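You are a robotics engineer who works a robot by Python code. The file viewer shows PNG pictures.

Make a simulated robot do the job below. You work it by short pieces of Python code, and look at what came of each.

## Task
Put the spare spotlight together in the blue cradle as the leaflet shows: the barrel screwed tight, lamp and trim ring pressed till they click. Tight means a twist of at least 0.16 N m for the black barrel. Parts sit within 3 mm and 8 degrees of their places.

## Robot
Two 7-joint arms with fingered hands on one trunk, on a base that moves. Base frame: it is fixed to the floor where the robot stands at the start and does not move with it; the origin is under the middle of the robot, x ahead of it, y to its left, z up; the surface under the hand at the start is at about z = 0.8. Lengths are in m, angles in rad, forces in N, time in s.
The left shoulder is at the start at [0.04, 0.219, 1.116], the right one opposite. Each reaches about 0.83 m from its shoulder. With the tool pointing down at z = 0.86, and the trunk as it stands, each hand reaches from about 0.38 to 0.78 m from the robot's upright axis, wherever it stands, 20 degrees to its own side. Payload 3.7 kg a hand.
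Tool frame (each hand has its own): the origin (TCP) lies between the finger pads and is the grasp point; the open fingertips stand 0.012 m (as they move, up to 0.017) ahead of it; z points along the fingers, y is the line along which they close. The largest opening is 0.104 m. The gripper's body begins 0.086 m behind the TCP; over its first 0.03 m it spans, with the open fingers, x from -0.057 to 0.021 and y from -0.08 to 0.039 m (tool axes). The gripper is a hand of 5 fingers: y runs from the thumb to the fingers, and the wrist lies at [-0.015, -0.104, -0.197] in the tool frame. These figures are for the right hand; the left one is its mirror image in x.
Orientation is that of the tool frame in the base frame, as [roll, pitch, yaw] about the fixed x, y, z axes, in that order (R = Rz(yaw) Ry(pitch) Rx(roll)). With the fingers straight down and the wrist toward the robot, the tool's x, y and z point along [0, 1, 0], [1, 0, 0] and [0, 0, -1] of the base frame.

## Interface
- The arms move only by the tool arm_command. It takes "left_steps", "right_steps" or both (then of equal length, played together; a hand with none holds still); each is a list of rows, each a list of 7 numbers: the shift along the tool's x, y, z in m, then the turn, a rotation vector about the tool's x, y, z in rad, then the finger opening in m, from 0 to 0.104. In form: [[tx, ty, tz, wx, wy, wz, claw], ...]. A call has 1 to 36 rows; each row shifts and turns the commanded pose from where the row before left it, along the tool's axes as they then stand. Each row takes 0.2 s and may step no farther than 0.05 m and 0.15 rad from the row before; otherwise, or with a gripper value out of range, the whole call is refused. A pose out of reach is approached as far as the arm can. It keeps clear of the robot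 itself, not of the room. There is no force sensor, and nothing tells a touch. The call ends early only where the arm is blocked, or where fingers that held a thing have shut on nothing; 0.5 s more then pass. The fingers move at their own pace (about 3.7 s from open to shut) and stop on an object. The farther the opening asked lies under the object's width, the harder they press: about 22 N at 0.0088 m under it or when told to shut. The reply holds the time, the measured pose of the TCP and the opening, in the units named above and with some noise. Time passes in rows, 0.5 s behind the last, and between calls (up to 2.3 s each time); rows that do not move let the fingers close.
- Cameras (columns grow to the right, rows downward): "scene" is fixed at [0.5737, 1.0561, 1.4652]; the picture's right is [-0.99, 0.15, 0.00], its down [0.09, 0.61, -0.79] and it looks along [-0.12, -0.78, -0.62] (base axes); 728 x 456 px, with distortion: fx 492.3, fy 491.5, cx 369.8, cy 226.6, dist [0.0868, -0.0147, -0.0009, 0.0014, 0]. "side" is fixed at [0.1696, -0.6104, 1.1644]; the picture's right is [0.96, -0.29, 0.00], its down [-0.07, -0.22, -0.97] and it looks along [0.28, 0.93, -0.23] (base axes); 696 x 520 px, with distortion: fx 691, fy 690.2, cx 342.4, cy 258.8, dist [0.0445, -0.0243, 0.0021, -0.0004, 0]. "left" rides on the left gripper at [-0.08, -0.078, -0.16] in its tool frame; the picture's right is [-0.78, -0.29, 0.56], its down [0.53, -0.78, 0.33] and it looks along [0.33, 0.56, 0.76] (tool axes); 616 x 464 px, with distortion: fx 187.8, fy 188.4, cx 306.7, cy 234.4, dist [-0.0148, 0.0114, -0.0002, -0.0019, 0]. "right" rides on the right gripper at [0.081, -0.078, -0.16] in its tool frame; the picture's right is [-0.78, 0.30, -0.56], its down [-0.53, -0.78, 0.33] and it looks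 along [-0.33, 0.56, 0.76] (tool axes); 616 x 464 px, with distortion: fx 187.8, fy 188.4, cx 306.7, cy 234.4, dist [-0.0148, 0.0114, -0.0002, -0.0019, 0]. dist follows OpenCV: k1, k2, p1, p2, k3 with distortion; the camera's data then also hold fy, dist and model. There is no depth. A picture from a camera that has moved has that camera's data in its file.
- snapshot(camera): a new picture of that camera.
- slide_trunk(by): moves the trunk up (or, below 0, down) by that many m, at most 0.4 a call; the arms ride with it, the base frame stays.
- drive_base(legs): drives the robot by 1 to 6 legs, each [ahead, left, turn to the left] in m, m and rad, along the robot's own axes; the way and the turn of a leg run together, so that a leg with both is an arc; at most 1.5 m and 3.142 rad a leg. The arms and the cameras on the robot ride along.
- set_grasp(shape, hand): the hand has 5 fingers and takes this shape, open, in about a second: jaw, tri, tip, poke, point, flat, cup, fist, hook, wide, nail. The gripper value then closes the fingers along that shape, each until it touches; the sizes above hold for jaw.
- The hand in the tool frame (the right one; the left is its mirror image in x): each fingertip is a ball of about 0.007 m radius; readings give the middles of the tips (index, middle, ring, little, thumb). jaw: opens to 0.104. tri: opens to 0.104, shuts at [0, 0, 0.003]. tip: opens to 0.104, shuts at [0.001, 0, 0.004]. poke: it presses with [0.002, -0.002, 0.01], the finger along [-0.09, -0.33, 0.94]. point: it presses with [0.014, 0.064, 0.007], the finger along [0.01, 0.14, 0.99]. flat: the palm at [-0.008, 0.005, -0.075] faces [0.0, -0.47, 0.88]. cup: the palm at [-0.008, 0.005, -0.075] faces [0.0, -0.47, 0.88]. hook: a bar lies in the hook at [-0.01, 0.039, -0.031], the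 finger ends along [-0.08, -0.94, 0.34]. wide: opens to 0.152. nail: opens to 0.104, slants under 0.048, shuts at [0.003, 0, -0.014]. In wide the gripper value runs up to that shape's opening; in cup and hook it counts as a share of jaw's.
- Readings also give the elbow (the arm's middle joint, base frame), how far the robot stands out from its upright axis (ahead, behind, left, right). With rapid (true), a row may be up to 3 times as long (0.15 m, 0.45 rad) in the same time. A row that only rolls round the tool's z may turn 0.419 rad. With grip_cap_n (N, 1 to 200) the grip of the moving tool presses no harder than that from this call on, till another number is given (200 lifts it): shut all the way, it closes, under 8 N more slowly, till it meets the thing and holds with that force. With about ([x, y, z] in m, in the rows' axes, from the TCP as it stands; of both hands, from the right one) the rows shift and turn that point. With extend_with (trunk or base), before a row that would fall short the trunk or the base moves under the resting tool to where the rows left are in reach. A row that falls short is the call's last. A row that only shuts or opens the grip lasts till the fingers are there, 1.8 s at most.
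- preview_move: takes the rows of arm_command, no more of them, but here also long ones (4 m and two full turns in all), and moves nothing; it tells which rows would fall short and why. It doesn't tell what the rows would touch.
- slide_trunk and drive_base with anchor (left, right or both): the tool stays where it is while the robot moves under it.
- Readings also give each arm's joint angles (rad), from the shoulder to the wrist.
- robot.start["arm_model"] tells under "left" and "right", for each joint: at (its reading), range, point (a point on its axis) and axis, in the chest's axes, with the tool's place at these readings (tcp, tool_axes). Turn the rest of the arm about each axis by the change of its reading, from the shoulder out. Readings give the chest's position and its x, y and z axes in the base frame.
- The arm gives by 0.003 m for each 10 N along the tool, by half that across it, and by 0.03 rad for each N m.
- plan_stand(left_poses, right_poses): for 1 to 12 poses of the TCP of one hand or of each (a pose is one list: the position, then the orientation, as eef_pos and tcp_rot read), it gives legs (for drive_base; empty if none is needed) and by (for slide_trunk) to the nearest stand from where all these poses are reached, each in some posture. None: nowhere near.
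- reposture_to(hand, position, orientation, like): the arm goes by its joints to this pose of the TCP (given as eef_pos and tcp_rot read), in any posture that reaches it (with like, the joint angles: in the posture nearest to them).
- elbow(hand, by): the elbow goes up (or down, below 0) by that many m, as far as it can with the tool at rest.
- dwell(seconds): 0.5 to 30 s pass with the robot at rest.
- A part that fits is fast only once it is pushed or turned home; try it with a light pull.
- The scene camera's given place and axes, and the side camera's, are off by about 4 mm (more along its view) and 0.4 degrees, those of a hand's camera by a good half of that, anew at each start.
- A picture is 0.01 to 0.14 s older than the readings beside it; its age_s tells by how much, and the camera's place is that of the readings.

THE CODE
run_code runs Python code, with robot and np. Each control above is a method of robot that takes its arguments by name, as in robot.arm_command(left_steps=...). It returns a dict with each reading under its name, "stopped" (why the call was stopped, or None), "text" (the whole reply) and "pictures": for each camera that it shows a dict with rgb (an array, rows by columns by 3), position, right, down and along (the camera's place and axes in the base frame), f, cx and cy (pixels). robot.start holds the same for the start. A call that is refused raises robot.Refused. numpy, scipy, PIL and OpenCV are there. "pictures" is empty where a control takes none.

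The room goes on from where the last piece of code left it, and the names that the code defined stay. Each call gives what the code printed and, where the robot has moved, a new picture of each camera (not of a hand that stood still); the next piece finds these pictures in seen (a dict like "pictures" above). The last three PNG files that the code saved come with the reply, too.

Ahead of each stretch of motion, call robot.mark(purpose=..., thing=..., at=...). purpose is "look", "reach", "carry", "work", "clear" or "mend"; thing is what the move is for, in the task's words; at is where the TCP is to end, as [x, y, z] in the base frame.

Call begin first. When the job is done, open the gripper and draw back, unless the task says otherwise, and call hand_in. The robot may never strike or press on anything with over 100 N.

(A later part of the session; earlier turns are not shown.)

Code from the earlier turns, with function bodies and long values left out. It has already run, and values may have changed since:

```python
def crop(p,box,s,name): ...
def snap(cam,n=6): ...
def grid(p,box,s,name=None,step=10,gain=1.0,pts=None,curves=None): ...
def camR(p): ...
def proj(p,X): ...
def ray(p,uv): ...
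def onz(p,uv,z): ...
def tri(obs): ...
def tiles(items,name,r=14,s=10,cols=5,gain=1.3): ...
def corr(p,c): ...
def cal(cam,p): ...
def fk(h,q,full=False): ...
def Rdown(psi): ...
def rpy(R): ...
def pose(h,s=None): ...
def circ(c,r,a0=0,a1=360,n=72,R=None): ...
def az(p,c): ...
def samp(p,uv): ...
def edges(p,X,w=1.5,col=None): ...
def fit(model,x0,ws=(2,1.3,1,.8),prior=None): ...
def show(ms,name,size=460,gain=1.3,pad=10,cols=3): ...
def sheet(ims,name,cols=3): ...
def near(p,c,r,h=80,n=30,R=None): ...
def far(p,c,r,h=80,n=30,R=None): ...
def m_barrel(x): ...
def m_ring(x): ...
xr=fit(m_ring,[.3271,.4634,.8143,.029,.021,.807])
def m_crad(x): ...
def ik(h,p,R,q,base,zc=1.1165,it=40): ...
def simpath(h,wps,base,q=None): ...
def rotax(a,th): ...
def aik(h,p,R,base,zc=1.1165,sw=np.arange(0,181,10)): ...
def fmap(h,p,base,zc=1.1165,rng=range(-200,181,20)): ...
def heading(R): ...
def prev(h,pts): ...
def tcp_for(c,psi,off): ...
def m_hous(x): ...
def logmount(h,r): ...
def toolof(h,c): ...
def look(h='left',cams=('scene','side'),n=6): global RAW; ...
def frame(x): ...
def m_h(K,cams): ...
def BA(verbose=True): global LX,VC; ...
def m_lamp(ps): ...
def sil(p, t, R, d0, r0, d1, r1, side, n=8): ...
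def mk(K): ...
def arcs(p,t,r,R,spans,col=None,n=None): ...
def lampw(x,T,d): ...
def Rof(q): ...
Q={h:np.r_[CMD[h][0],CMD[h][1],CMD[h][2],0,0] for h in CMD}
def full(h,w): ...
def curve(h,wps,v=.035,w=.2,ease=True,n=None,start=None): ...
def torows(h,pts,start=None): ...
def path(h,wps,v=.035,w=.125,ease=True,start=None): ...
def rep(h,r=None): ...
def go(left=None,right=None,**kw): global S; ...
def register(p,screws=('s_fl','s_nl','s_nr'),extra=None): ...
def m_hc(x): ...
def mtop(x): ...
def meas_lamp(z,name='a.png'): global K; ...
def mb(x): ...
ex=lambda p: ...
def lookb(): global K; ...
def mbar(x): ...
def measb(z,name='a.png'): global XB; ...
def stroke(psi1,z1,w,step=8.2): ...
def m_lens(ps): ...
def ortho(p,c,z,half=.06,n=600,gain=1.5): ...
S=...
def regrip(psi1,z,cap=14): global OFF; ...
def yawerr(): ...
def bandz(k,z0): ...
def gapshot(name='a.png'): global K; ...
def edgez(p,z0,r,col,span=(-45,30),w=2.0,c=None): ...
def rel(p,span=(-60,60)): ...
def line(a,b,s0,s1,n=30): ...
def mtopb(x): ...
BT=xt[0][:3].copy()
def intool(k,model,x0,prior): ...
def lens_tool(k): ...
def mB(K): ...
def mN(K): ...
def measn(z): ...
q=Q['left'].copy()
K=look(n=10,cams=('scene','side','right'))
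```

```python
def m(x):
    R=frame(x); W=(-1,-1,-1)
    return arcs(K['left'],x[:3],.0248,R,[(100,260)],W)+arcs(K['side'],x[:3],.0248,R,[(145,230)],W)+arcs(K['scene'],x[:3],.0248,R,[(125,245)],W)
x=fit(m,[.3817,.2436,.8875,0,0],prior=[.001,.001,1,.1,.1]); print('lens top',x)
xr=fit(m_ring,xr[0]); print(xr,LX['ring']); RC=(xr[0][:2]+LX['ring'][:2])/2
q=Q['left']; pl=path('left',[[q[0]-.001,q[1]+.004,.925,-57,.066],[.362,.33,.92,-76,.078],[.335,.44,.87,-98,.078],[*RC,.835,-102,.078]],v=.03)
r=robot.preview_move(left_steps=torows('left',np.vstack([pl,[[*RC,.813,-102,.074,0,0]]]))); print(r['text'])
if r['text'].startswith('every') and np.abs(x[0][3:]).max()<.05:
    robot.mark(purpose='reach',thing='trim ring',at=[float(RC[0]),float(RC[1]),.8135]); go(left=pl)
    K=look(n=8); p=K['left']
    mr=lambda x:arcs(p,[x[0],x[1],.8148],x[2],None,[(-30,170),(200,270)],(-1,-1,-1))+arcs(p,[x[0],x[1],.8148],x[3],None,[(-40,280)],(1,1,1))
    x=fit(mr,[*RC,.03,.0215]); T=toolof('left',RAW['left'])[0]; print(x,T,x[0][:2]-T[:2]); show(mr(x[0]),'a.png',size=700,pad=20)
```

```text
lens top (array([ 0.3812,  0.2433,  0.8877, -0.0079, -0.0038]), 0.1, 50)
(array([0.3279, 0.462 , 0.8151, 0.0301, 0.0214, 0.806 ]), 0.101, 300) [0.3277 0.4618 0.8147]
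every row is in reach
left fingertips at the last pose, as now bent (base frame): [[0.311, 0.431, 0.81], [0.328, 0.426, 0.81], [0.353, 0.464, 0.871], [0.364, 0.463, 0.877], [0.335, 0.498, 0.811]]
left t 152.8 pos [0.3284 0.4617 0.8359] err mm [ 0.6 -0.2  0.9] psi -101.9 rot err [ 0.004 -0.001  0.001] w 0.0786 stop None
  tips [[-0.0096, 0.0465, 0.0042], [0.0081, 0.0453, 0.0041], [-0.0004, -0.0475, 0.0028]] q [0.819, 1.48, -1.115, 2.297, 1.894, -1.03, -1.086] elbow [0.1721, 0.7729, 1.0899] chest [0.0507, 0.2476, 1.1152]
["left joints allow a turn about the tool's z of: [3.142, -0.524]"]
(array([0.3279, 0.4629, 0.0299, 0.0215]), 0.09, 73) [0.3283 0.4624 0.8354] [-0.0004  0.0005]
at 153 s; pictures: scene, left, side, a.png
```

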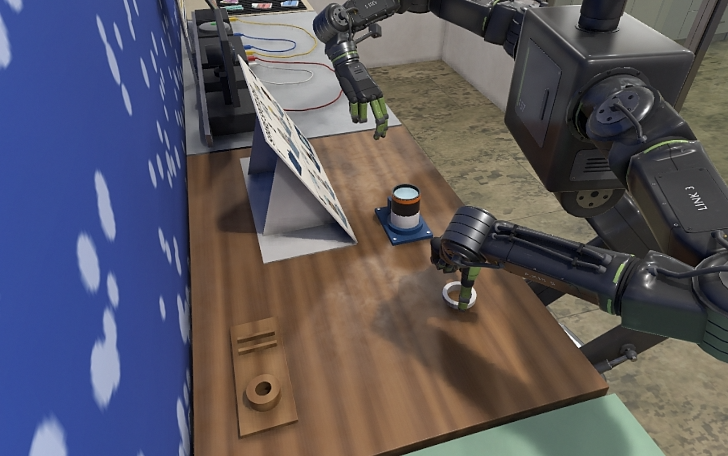

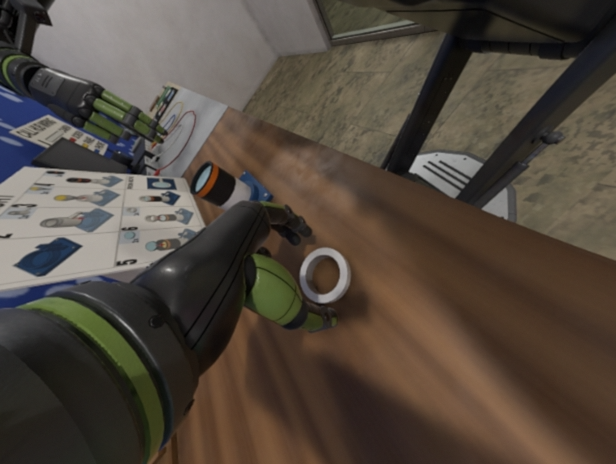

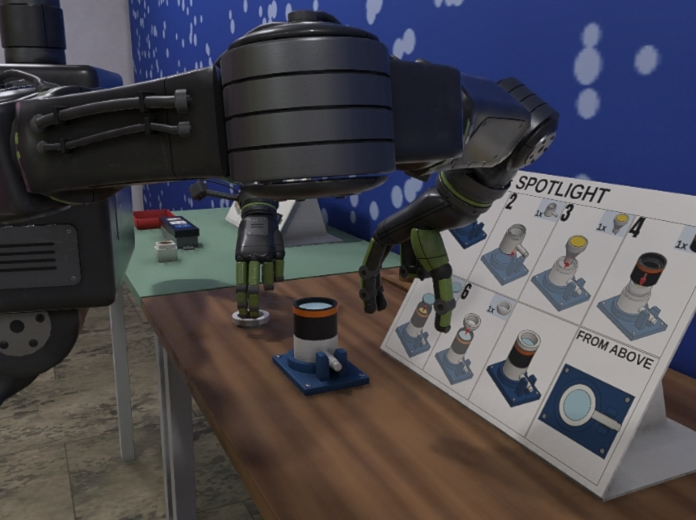

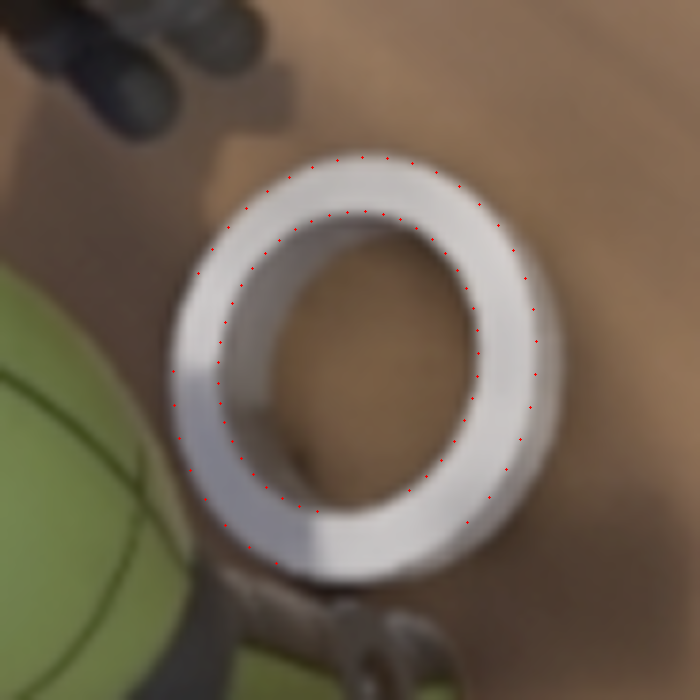

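```python
q=Q['left'].copy(); q[:2]+=[-.0003,-.0002]; q[2]=.8134; q[4]=.072; q2=q.copy(); q2[4]=.044
go(left=np.vstack([path('left',[q],v=.008),[q2]]),grip_cap_n=12)
ok=.048<S['left_gripper_width']<.058
if ok:
    robot.mark(purpose='carry',thing='trim ring',at=[.382,.244,.902])
    q2[2]+=.018; go(left=path('left',[q2],v=.007))
    ok=not S['stopped'] and S['left_gripper_width']>.048
K=look(n=6); K31=K; c=pose('left')[0]
show([(K[k],circ(c,.03,n=12)) for k in('left','side','scene')],'a.png',gain=1.4)
if ok:
    go(left=path('left',[[.333,.44,.875,-98,.044],[.362,.33,.925,-72,.044],[.379,.26,.928,-57,.044],[.3822,.2436,.914,-55,.044]],v=.028))
    K=look(n=10); K32=K; c=pose('left')[0]
    show([(K[k],circ(c,.03,n=12)) for k in('left','side','scene')],'b.png',gain=1.4,pad=16)
```

```text
left t 155.3 pos [0.327  0.4616 0.8141] err mm [-0.5 -0.1  0.7] psi -101.9 rot err [0.004 0.001 0.001] w 0.0509 stop None
  tips [[-0.0094, 0.0317, 0.0039], [0.0086, 0.0312, 0.0038], [0.0, -0.0351, 0.0038]] q [0.777, 1.463, -1.145, 2.274, 1.852, -0.988, -1.112] elbow [0.1709, 0.7722, 1.085] chest [0.0508, 0.2476, 1.1152]
["left joints allow a turn about the tool's z of: [3.142, -0.698]"]
left t 156.7 pos [0.3275 0.462  0.8316] err mm [0.  0.3 0.2] psi -101.9 rot err [0.004 0.001 0.001] w 0.0508 stop None
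  tips [[-0.0076, 0.033, 0.0039], [0.0086, 0.0312, 0.0038], [0.0004, -0.0362, 0.0028]] q [0.805, 1.478, -1.114, 2.292, 1.888, -1.025, -1.093] elbow [0.1711, 0.7712, 1.0902] chest [0.0507, 0.2476, 1.1152]
["left joints allow a turn about the tool's z of: [3.142, -0.698]"]
left t 160.3 pos [0.3804 0.2439 0.9147] err mm [-1.8  0.3  0.7] psi -55.2 rot err [-0.004 -0.001 -0.004] w 0.0508 stop None
  tips [[-0.0076, 0.033, 0.0039], [0.0086, 0.0312, 0.0038], [0.0004, -0.0362, 0.0028]] q [1.201, 0.644, -1.215, 2.409, 1.002, -1.407, 0.777] elbow [0.3677, 0.6184, 1.0292] chest [0.051, 0.2456, 1.1166]
["left joints allow a turn about the tool's z of: [3.84, -1.92]"]
at 160 s; pictures: scene, left, side, a.png, b.png
```

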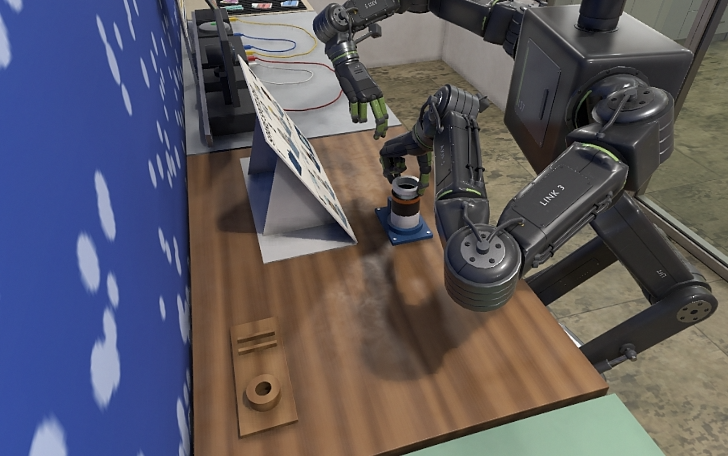

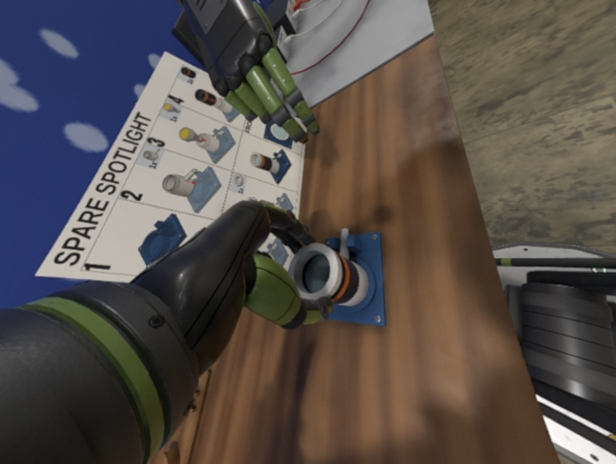

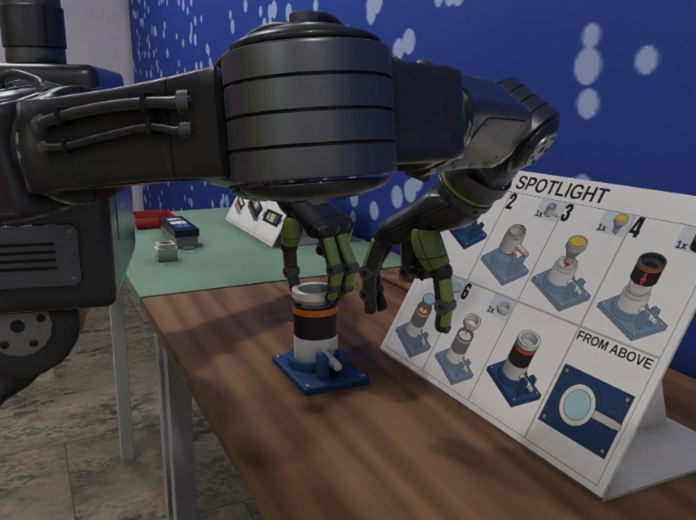

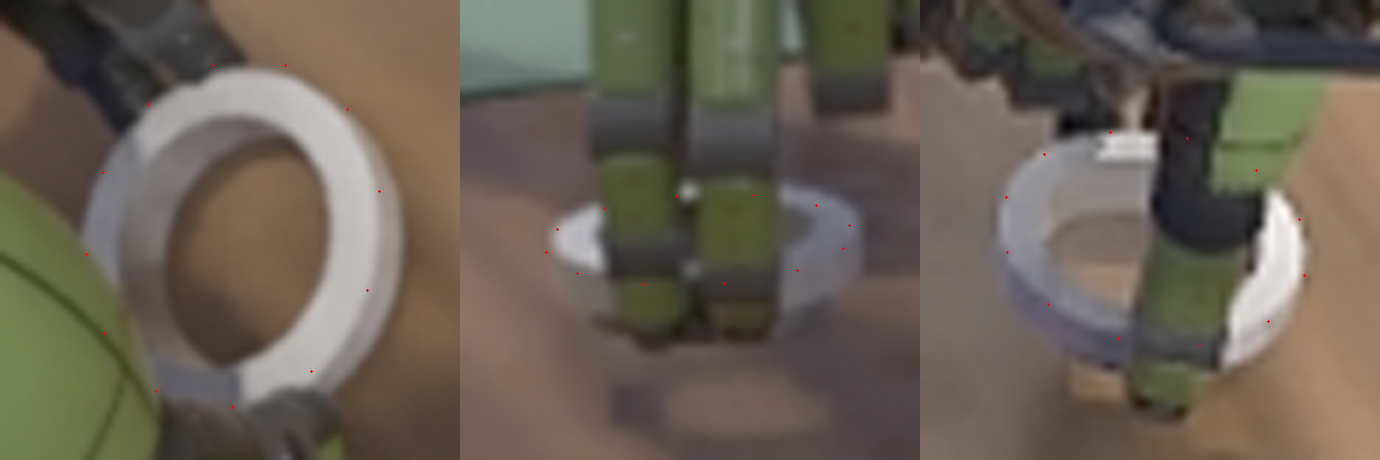

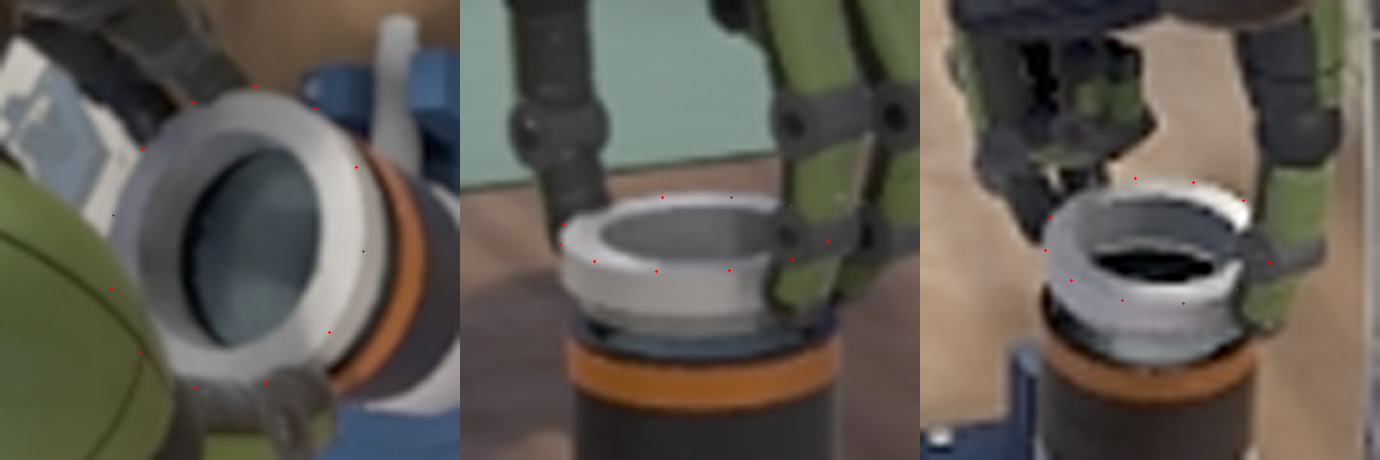

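```python
def mB(K):
    def f(x):
        c=x[:3]; r=x[3]; o=[]
        for k,sp in(('side',[(-70,30)]),('scene',[(-70,30)]),('left',[(-25,65)])):
            p=K[k]; o+=arcs(p,c-[0,0,.0102],r+.0008,None,sp,(-1,0,.5))+arcs(p,c-[0,0,.0417],r,None,[(-65,65)],(1,1,1))
            if k!='left': o+=[(p,sil(p,c,np.eye(3),.014,r,.04,r,s)) for s in(-1,1)]
        return o
    return f
def mR(K):
    def f(x):
        R=frame(x); t=x[:3]; ro,ri,hf=x[5:8]; b=t-R[:,2]*hf; W=(-1,-1,-1); B=(1,1,1); o=[]
        p=K['left']; o+=arcs(p,t,ri,R,[(-60,130),(230,290)],B)+arcs(p,b,ro,R,[(-25,80)],W)+arcs(p,t-R[:,2]*.014,ri,R,[(125,235)],B)+arcs(p,t,ro,R,[(90,112)],W)
        p=K['side']; o+=arcs(p,t,ri,R,[(-200,20)],B)+arcs(p,t,ro,R,[(155,205)],W)+arcs(p,b,ro,R,[(-80,10)],W)+[(p,sil(p,t,R,.001,ro,.007,ro,-1,5))]
        p=K['scene']; o+=arcs(p,t,ri,R,[(-230,25)],B)+arcs(p,t,ro,R,[(120,190)],(0,0,-1))+arcs(p,b,ro,R,[(-85,-35)],W)
        return o
    return f
def measr(z,xy=(.3812,.2445),name='a.png'):
    K['left'],_=register(K['left'],('s_nl','s_nr'))
    b=fit(mB(K),[*BT[:2],.8943,.029]); n=fit(mR(K),[*xy,z,0,0,.03,.0215,.008],prior=[1,1,1,.05,.05,.0005,.0005,.001])
    print('barrel',b,'\nring',n,'\noffset mm',(n[0][:3]-b[0][:3])*1000)
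    for c in('left','side','scene'):
        only=lambda m:(lambda x:[a for a in m(x) if a[0] is K[c]])
        b1=fit(only(mB(K)),b[0],prior=[1,1,1e-6,1e-6])[0]; n1=fit(only(mR(K)),n[0],prior=[1,1]+[1e-6]*6)[0]; print(c,(n1[:2]-b1[:2])*1000)
    show(mB(K)(b[0])+mR(K)(n[0]),name,gain=1.5); return b[0],n[0]
b_,n_=measr(.9145,(.380,.245))
```

```text
reg (array([ 0.0003, -0.0009, -0.0007, -0.0002, -0.0002,  0.0008]), 0.18, 54)
barrel (array([0.3815, 0.2435, 0.8944, 0.029 ]), 0.197, 115) 
ring (array([ 0.3803,  0.2439,  0.9146,  0.0143, -0.0021,  0.03  ,  0.0215,  0.009 ]), 0.109, 159) 
offset mm [-1.1965  0.402  20.2279]
left [-1.1836  0.4304]
side [-0.7597  0.0941]
scene [-0.9639  0.0809]
at 160 s; pictures: a.png
```

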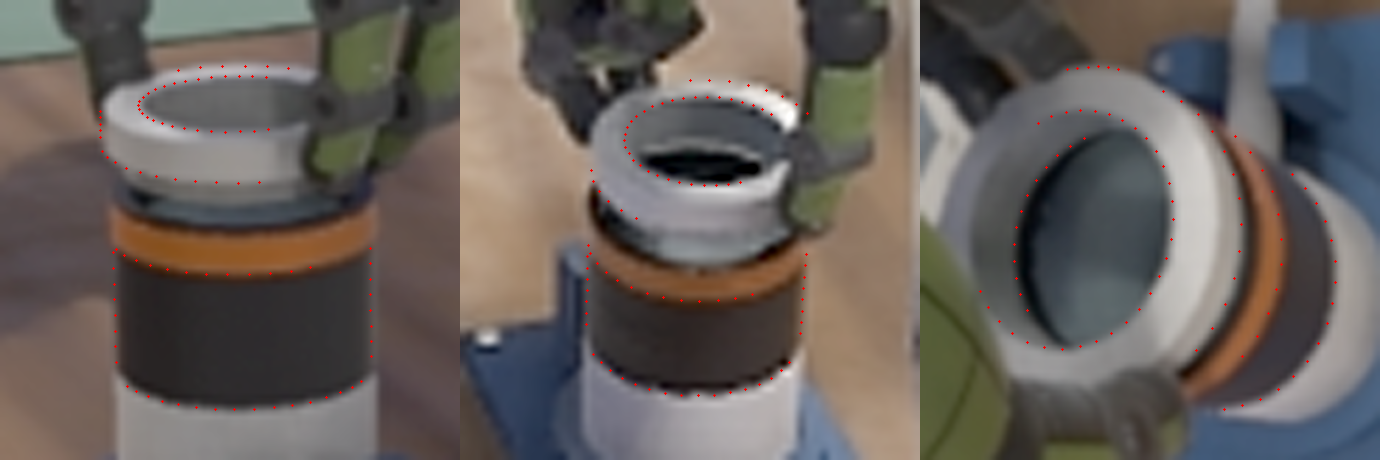

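```python
q=Q['left'].copy(); q[:3]+=[.0013,-.0001,-.0042]
go(left=path('left',[q],v=.003))
K=look(n=10); b_,n_=measr(.9107,(.3815,.2436))
```

```text
left t 161.2 pos [0.3824 0.2434 0.9092] err mm [-1.1 -0.1 -0.6] psi -55.0 rot err [-0.002 -0.001 -0.001] w 0.0508 stop None
  tips [[-0.0076, 0.033, 0.0039], [0.0086, 0.0312, 0.0038], [0.0014, -0.0362, 0.0039]] q [1.19, 0.646, -1.222, 2.402, 0.99, -1.398, 0.768] elbow [0.3685, 0.619, 1.0249] chest [0.0511, 0.2455, 1.1166]
["left joints allow a turn about the tool's z of: [3.84, -1.92]"]
reg (array([-0.0004,  0.0002, -0.0011,  0.0002,  0.0001, -0.0004]), 0.206, 54)
barrel (array([0.3816, 0.2434, 0.8944, 0.0289]), 0.104, 115) 
ring (array([ 0.3826,  0.2438,  0.9109,  0.0129, -0.0055,  0.03  ,  0.0215,  0.0091]), 0.107, 162) 
offset mm [ 1.0122  0.3692 16.5574]
left [1.0443 0.4312]
side [1.1808 0.1027]
scene [0.7392 0.231 ]
at 161 s; pictures: scene, left, side, a.png
```

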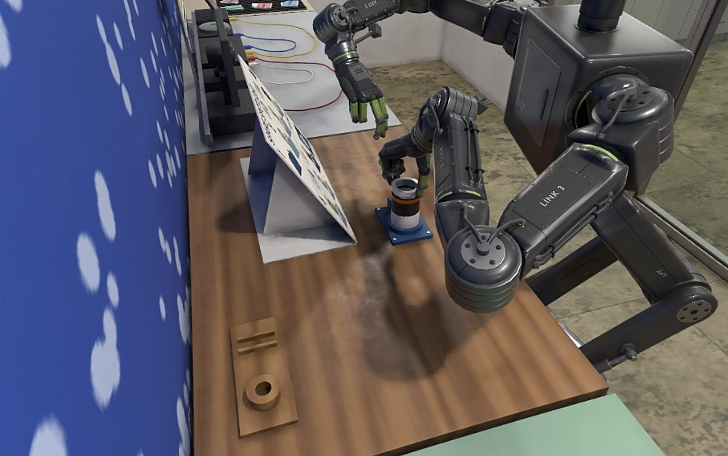

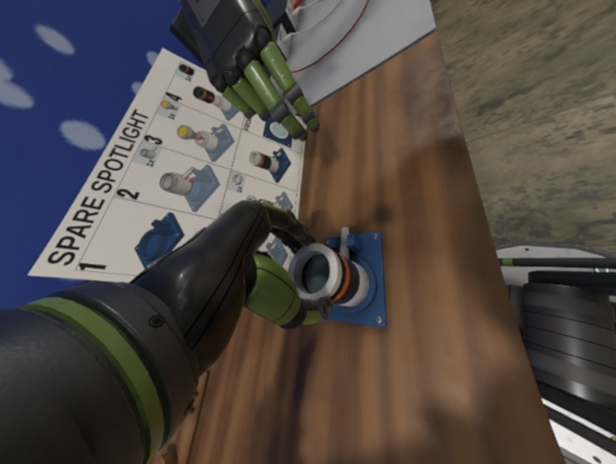

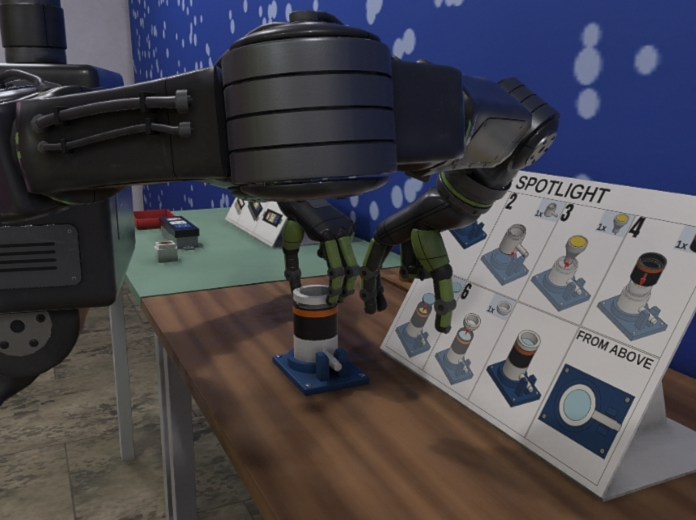

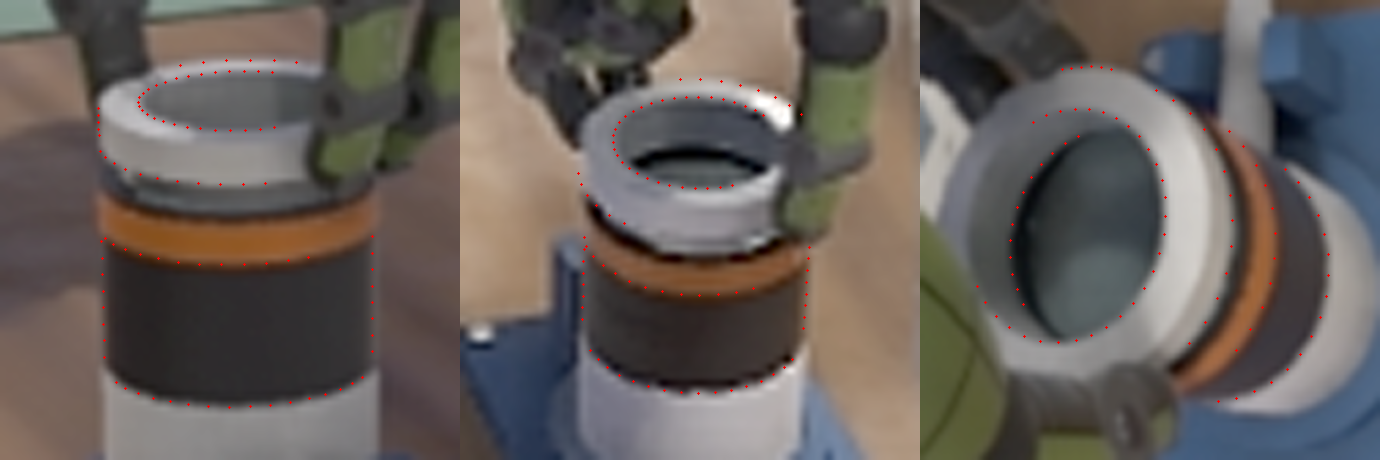

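```python
q=Q['left'].copy(); q[:3]+=[-.0007,-.0002,-.0015]; q2=q.copy(); q2[2]-=.005
go(left=path('left',[q,q2],v=.0017))
K=look(n=10); b_,n_=measr(pose('left')[0][2]+.0008,(.3816,.2436))
```

```text
left t 162.5 pos [0.3819 0.243  0.9054] err mm [-0.9 -0.3  2.1] psi -55.2 rot err [-0.002 -0.003 -0.004] w 0.0507 stop None
  tips [[-0.0076, 0.033, 0.0039], [0.0089, 0.0301, 0.0041], [0.0014, -0.0362, 0.0039]] q [1.18, 0.648, -1.23, 2.402, 0.972, -1.395, 0.768] elbow [0.3634, 0.6206, 1.0217] chest [0.0507, 0.2455, 1.1166]
["left joints allow a turn about the tool's z of: [3.84, -1.92]"]
reg (array([ 0.0008, -0.0008, -0.0002, -0.0003, -0.0004,  0.0004]), 0.128, 54)
barrel (array([0.3816, 0.2435, 0.8944, 0.029 ]), 0.19, 115) 
ring (array([ 0.3816,  0.2435,  0.907 ,  0.0712, -0.0869,  0.0298,  0.0215,  0.0092]), 0.124, 157) 
offset mm [ 0.032   0.0021 12.6723]
left [0.0711 0.0762]
side [ 0.1551 -0.232 ]
scene [-0.2875 -0.3109]
at 163 s; pictures: scene, left, side, a.png
```

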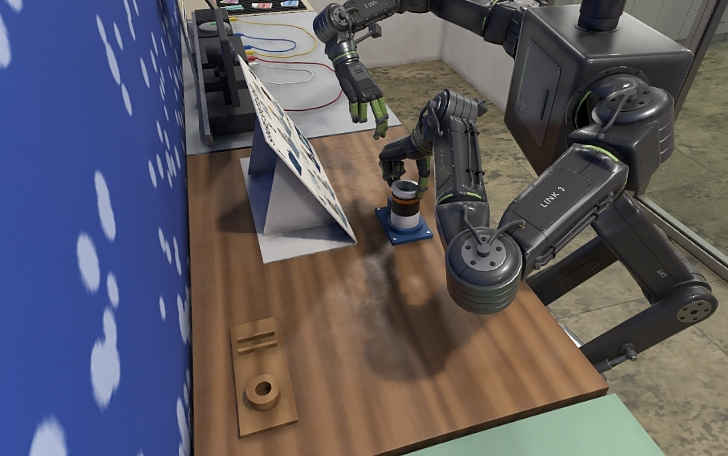

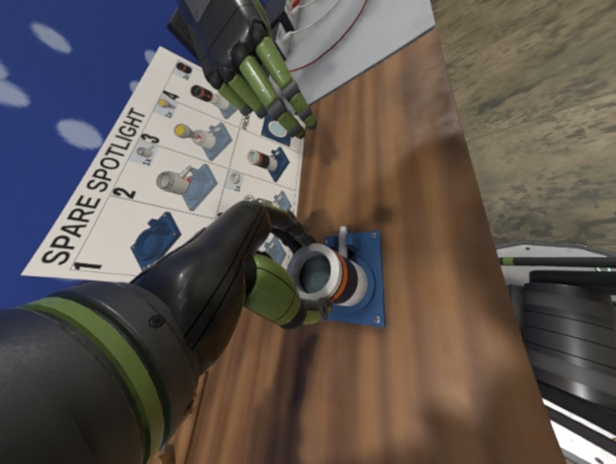

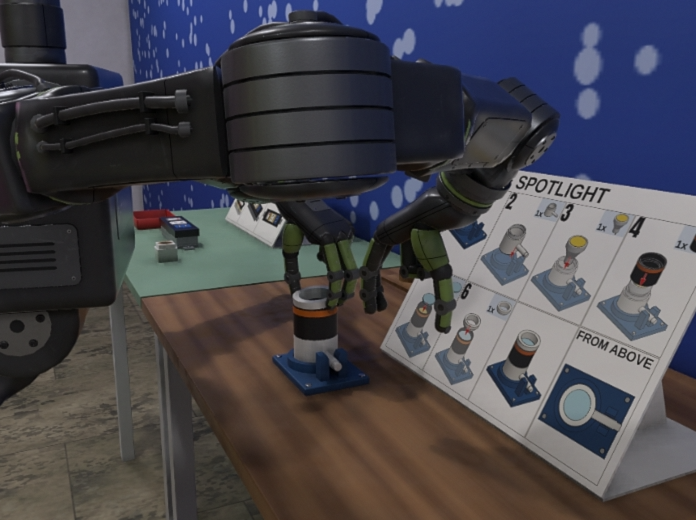

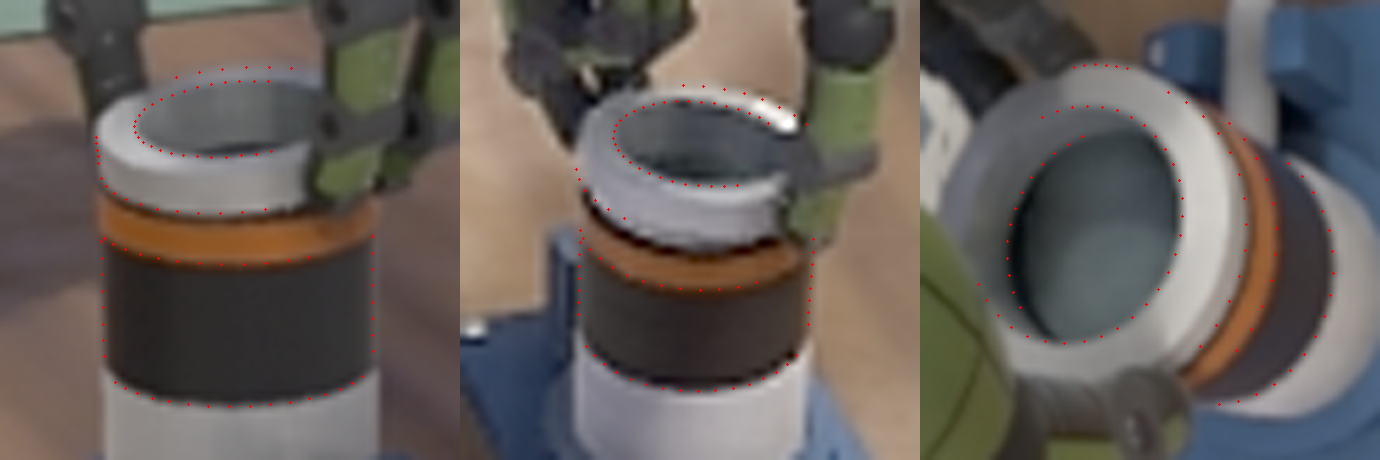

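```python
robot.mark(purpose='mend',thing='trim ring',at=[.381,.2425,.904])
q=Q['left'].copy(); q[2]+=.0024; q2=q.copy(); q2[:2]+=[-.001,-.0008]
go(left=np.array([q,q2,q2]))
K=look(n=10)
def measr(z,xy=(.3812,.2432),tilt=(0,0),name='a.png'):
    K['left'],_=register(K['left'],('s_nl','s_nr'))
    b=fit(mB(K),[*BT[:2],.8943,.029]); n=fit(mR(K),[*xy,z,*tilt,.03,.0215,.009],prior=[1,1,1,.08,.08,.0005,.0005,.001],ws=(2.5,2,1.3,1,.8))
    print('barrel',b,'\nring',n,'\ntop offset mm',(n[0][:3]-b[0][:3])*1000,'collar offset',(n[0][:3]-frame(n[0])[:,2]*.014-b[0][:3])*1000)
    show(mB(K)(b[0])+mR(K)(n[0]),name,gain=1.5); return b[0],n[0]
b_,n_=measr(.9073,(.3808,.243),(.05,-.06))
```

```text
left t 163.2 pos [0.3811 0.243  0.9051] err mm [-0.7  0.5 -0.6] psi -55.2 rot err [-0.001 -0.002 -0.004] w 0.0507 stop None
  tips [[-0.0076, 0.033, 0.0039], [0.0089, 0.0301, 0.0041], [0.0014, -0.0362, 0.0039]] q [1.182, 0.644, -1.23, 2.405, 0.972, -1.398, 0.771] elbow [0.3655, 0.6207, 1.0221] chest [0.0511, 0.2456, 1.1166]
["left joints allow a turn about the tool's z of: [3.84, -1.92]"]
reg (array([-0.0001, -0.0001, -0.0015, -0.    ,  0.    ,  0.0003]), 0.102, 54)
barrel (array([0.3816, 0.2436, 0.8943, 0.0289]), 0.117, 115) 
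ring (array([ 0.3813,  0.2434,  0.9071,  0.0701, -0.0885,  0.0298,  0.0216,  0.0092]), 0.109, 157) 
top offset mm [-0.3038 -0.1862 12.7229] collar offset [ 0.933   0.7936 -1.1879]
at 163 s; pictures: scene, side, a.png
```

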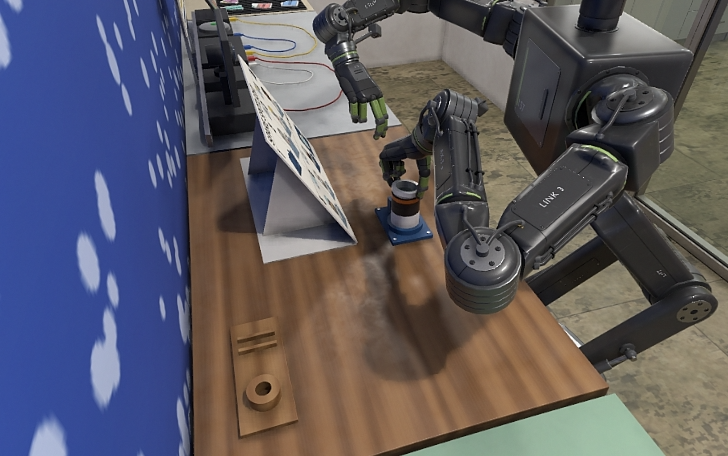

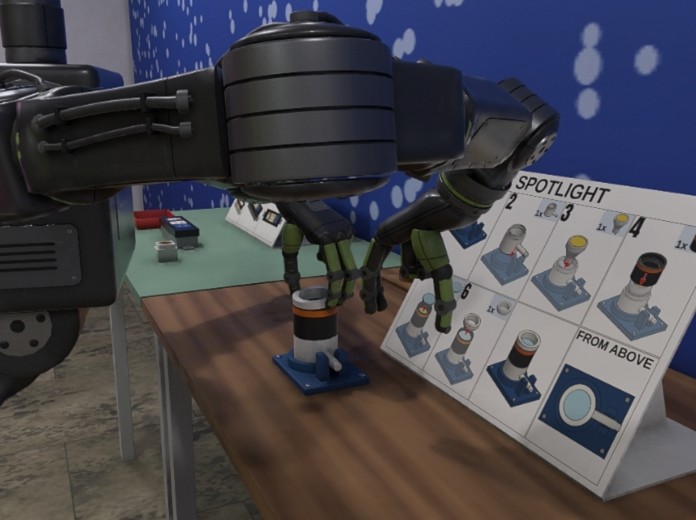

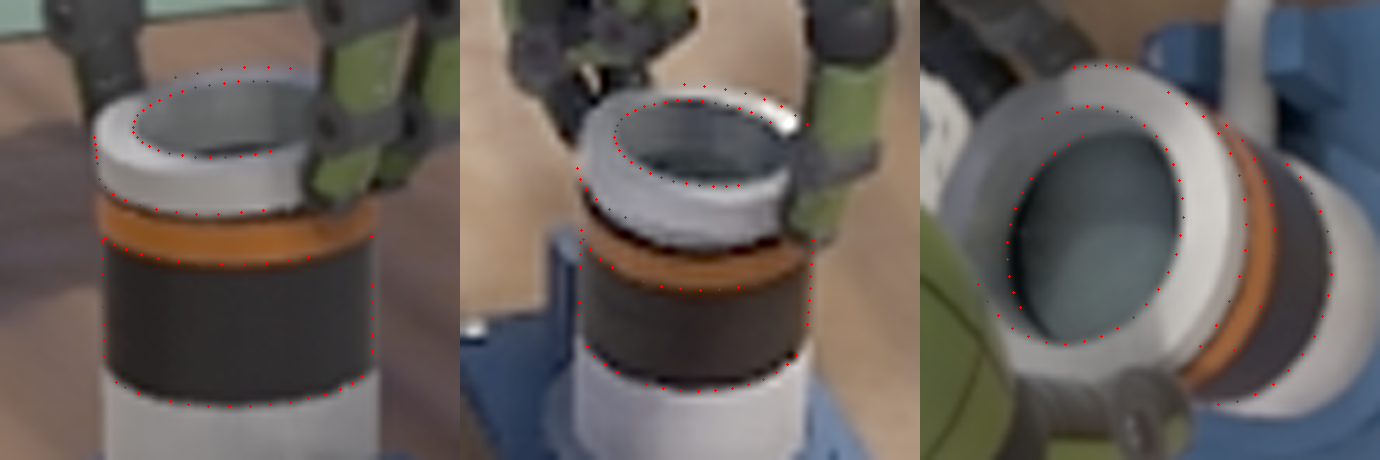

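```python
q=Q['left'].copy(); q[2]+=.0015; q2=q.copy(); q2[:3]+=[.0006,.0004,.003]; q2[5:7]=[-.0065,-.1127]
pp=np.vstack([[q]]+[[q+(q2-q)*s] for s in(.25,.55,.85,1)])
prev('left',pp); go(left=pp)
K=look(n=10); b_,n_=measr(.9112,(.3814,.2434))
```

```text
every row is in reach
left fingertips at the last pose, as now bent (base frame): [[0.393, 0.212, 0.907], [0.406, 0.223, 0.905], [0.406, 0.265, 0.972], [0.415, 0.273, 0.976], [0.362, 0.273, 0.907]]
left t 164.5 pos [0.3813 0.2434 0.9107] err mm [-1.1  0.5  0.5] psi -55.2 rot err [ 0.003 -0.    -0.004] w 0.0507 stop None
  tips [[-0.0076, 0.033, 0.0039], [0.0089, 0.0301, 0.0041], [0.0003, -0.036, 0.0026]] q [1.152, 0.696, -1.175, 2.37, 1.086, -1.309, 0.728] elbow [0.3539, 0.6306, 1.0217] chest [0.0511, 0.2456, 1.1166]
["left joints allow a turn about the tool's z of: [3.84, -2.793]"]
reg (array([ 0.0013,  0.0006,  0.0005,  0.0002, -0.0006, -0.0006]), 0.192, 54)
barrel (array([0.3814, 0.2436, 0.8944, 0.029 ]), 0.108, 114) 
ring (array([ 0.3812,  0.2443,  0.9112, -0.0397,  0.058 ,  0.03  ,  0.0215,  0.0091]), 0.109, 160) 
top offset mm [-0.2394  0.7203 16.754 ] collar offset [-1.0501  0.1654  2.7885]
at 164 s; pictures: scene, left, side, a.png
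```

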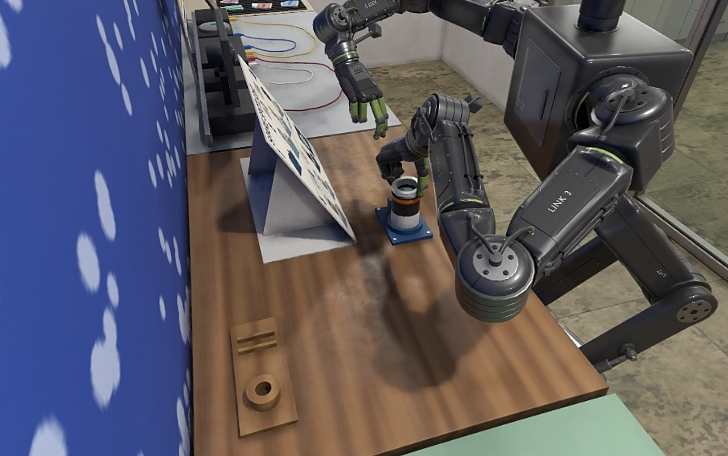

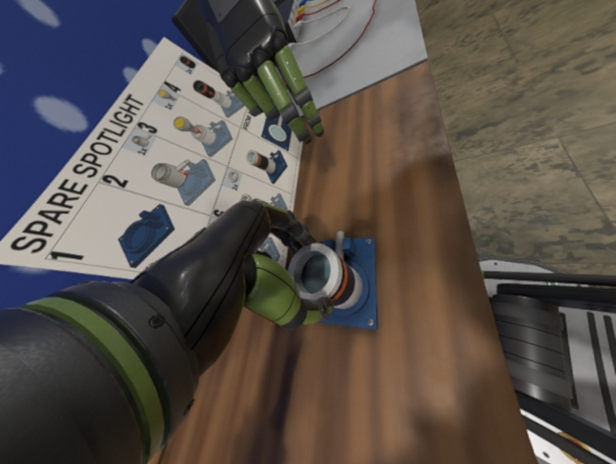

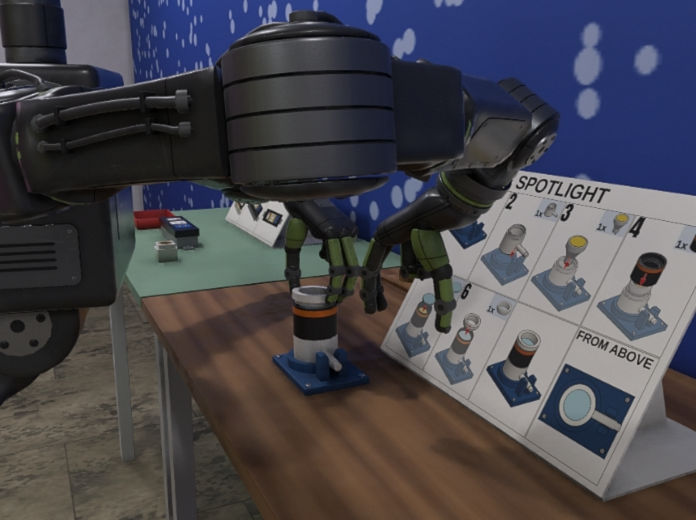

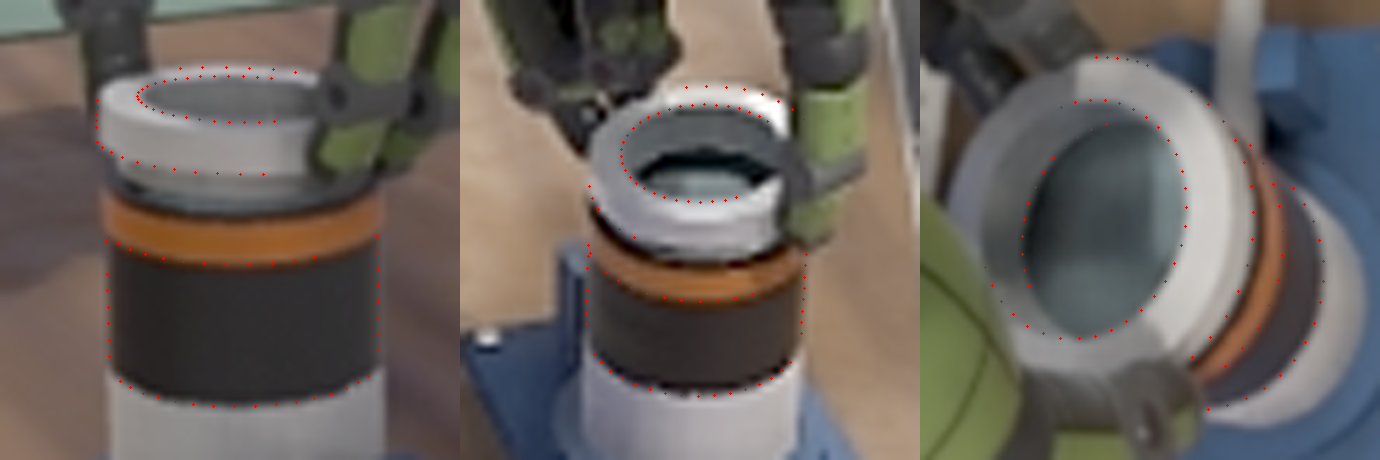

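```python
q=Q['left'].copy(); q2=q.copy(); q2[:3]+=[.0002,-.0007,-.0004]; q2[6]+=.0705
go(left=np.array([q+(q2-q)*s for s in(.4,.8,1,1)]))
K=look(n=10); b_,n_=measr(.9108,(.3814,.2436))
```

```text
left t 165.3 pos [0.381  0.2432 0.9103] err mm [-1.6  1.   0.5] psi -55.2 rot err [ 0.001  0.007 -0.004] w 0.0507 stop None
  tips [[-0.0076, 0.033, 0.0039], [0.0089, 0.0301, 0.0041], [0.0003, -0.036, 0.0026]] q [1.175, 0.663, -1.201, 2.386, 1.028, -1.363, 0.752] elbow [0.3671, 0.6233, 1.0234] chest [0.0511, 0.2456, 1.1166]
["left joints allow a turn about the tool's z of: [3.84, -1.92]"]
reg (array([-0.0003,  0.0001, -0.    , -0.    ,  0.    , -0.001 ]), 0.189, 54)
barrel (array([0.3814, 0.2437, 0.8944, 0.029 ]), 0.107, 115) 
ring (array([ 0.3814,  0.2434,  0.911 , -0.0096,  0.0152,  0.0299,  0.0214,  0.009 ]), 0.116, 163) 
top offset mm [-0.003  -0.2425 16.6362] collar offset [-0.2165 -0.3763  2.6385]
at 165 s; pictures: scene, left, side, a.png
```

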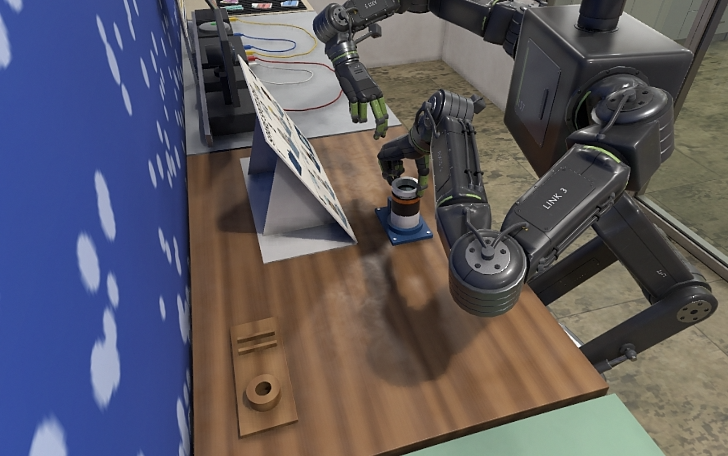

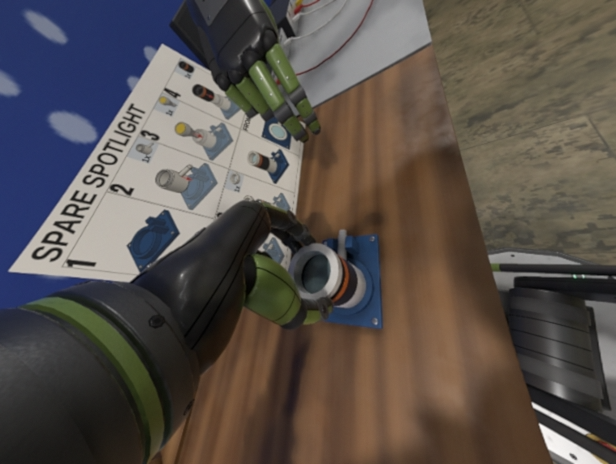

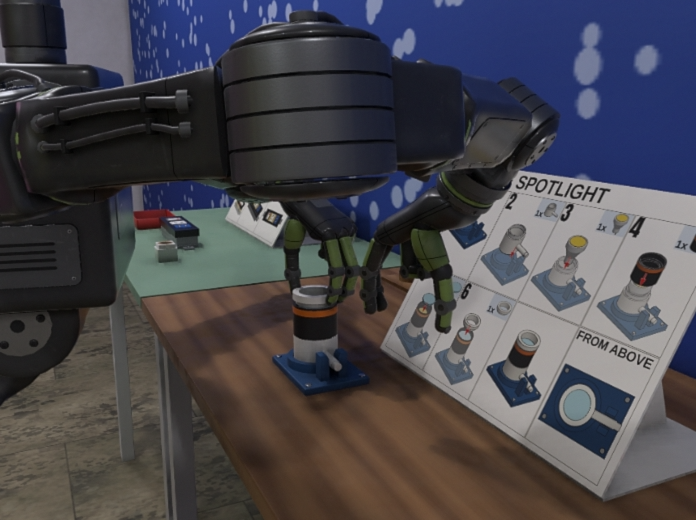

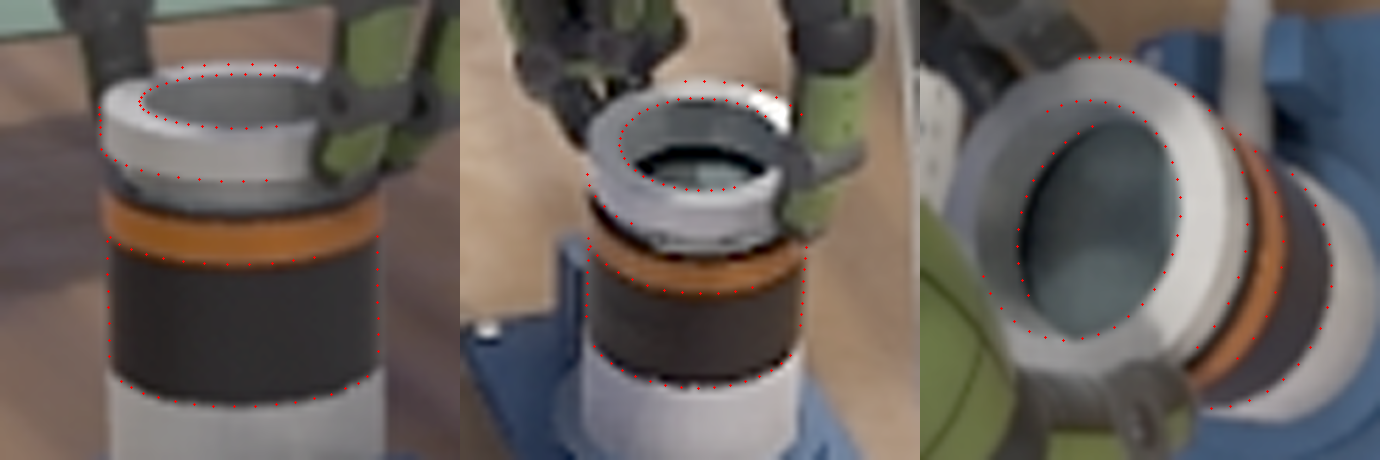

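```python
robot.mark(purpose='work',thing='trim ring',at=[.3815,.2435,.902])
q=Q['left'].copy(); q[:3]+=[0,.0001,-.0042]; q[6]+=.005
go(left=path('left',[q],v=.0014))
K=look(n=10); b_,n_=measr(pose('left')[0][2]+.001,(.3814,.2436))
```

```text
left t 166.6 pos [0.3825 0.2422 0.9055] err mm [-0.1 -0.1 -0.1] psi -55.2 rot err [-0.     0.002 -0.004] w 0.0507 stop None
  tips [[-0.0076, 0.033, 0.0039], [0.0089, 0.0301, 0.0041], [0.0003, -0.036, 0.0026]] q [1.162, 0.665, -1.21, 2.389, 1.004, -1.358, 0.75] elbow [0.3595, 0.6263, 1.0204] chest [0.0511, 0.2456, 1.1166]
["left joints allow a turn about the tool's z of: [3.84, -1.92]"]
reg (array([-0.0004,  0.0004,  0.0001,  0.0002,  0.0002, -0.0004]), 0.207, 54)
barrel (array([0.3814, 0.2436, 0.8944, 0.029 ]), 0.109, 114) 
ring (array([ 0.3816,  0.2432,  0.9063, -0.0063,  0.0036,  0.0298,  0.0214,  0.0092]), 0.108, 163) 
top offset mm [ 0.1695 -0.4439 11.9122] collar offset [ 0.1189 -0.5317 -2.0874]
at 167 s; pictures: scene, left, side, a.png
```

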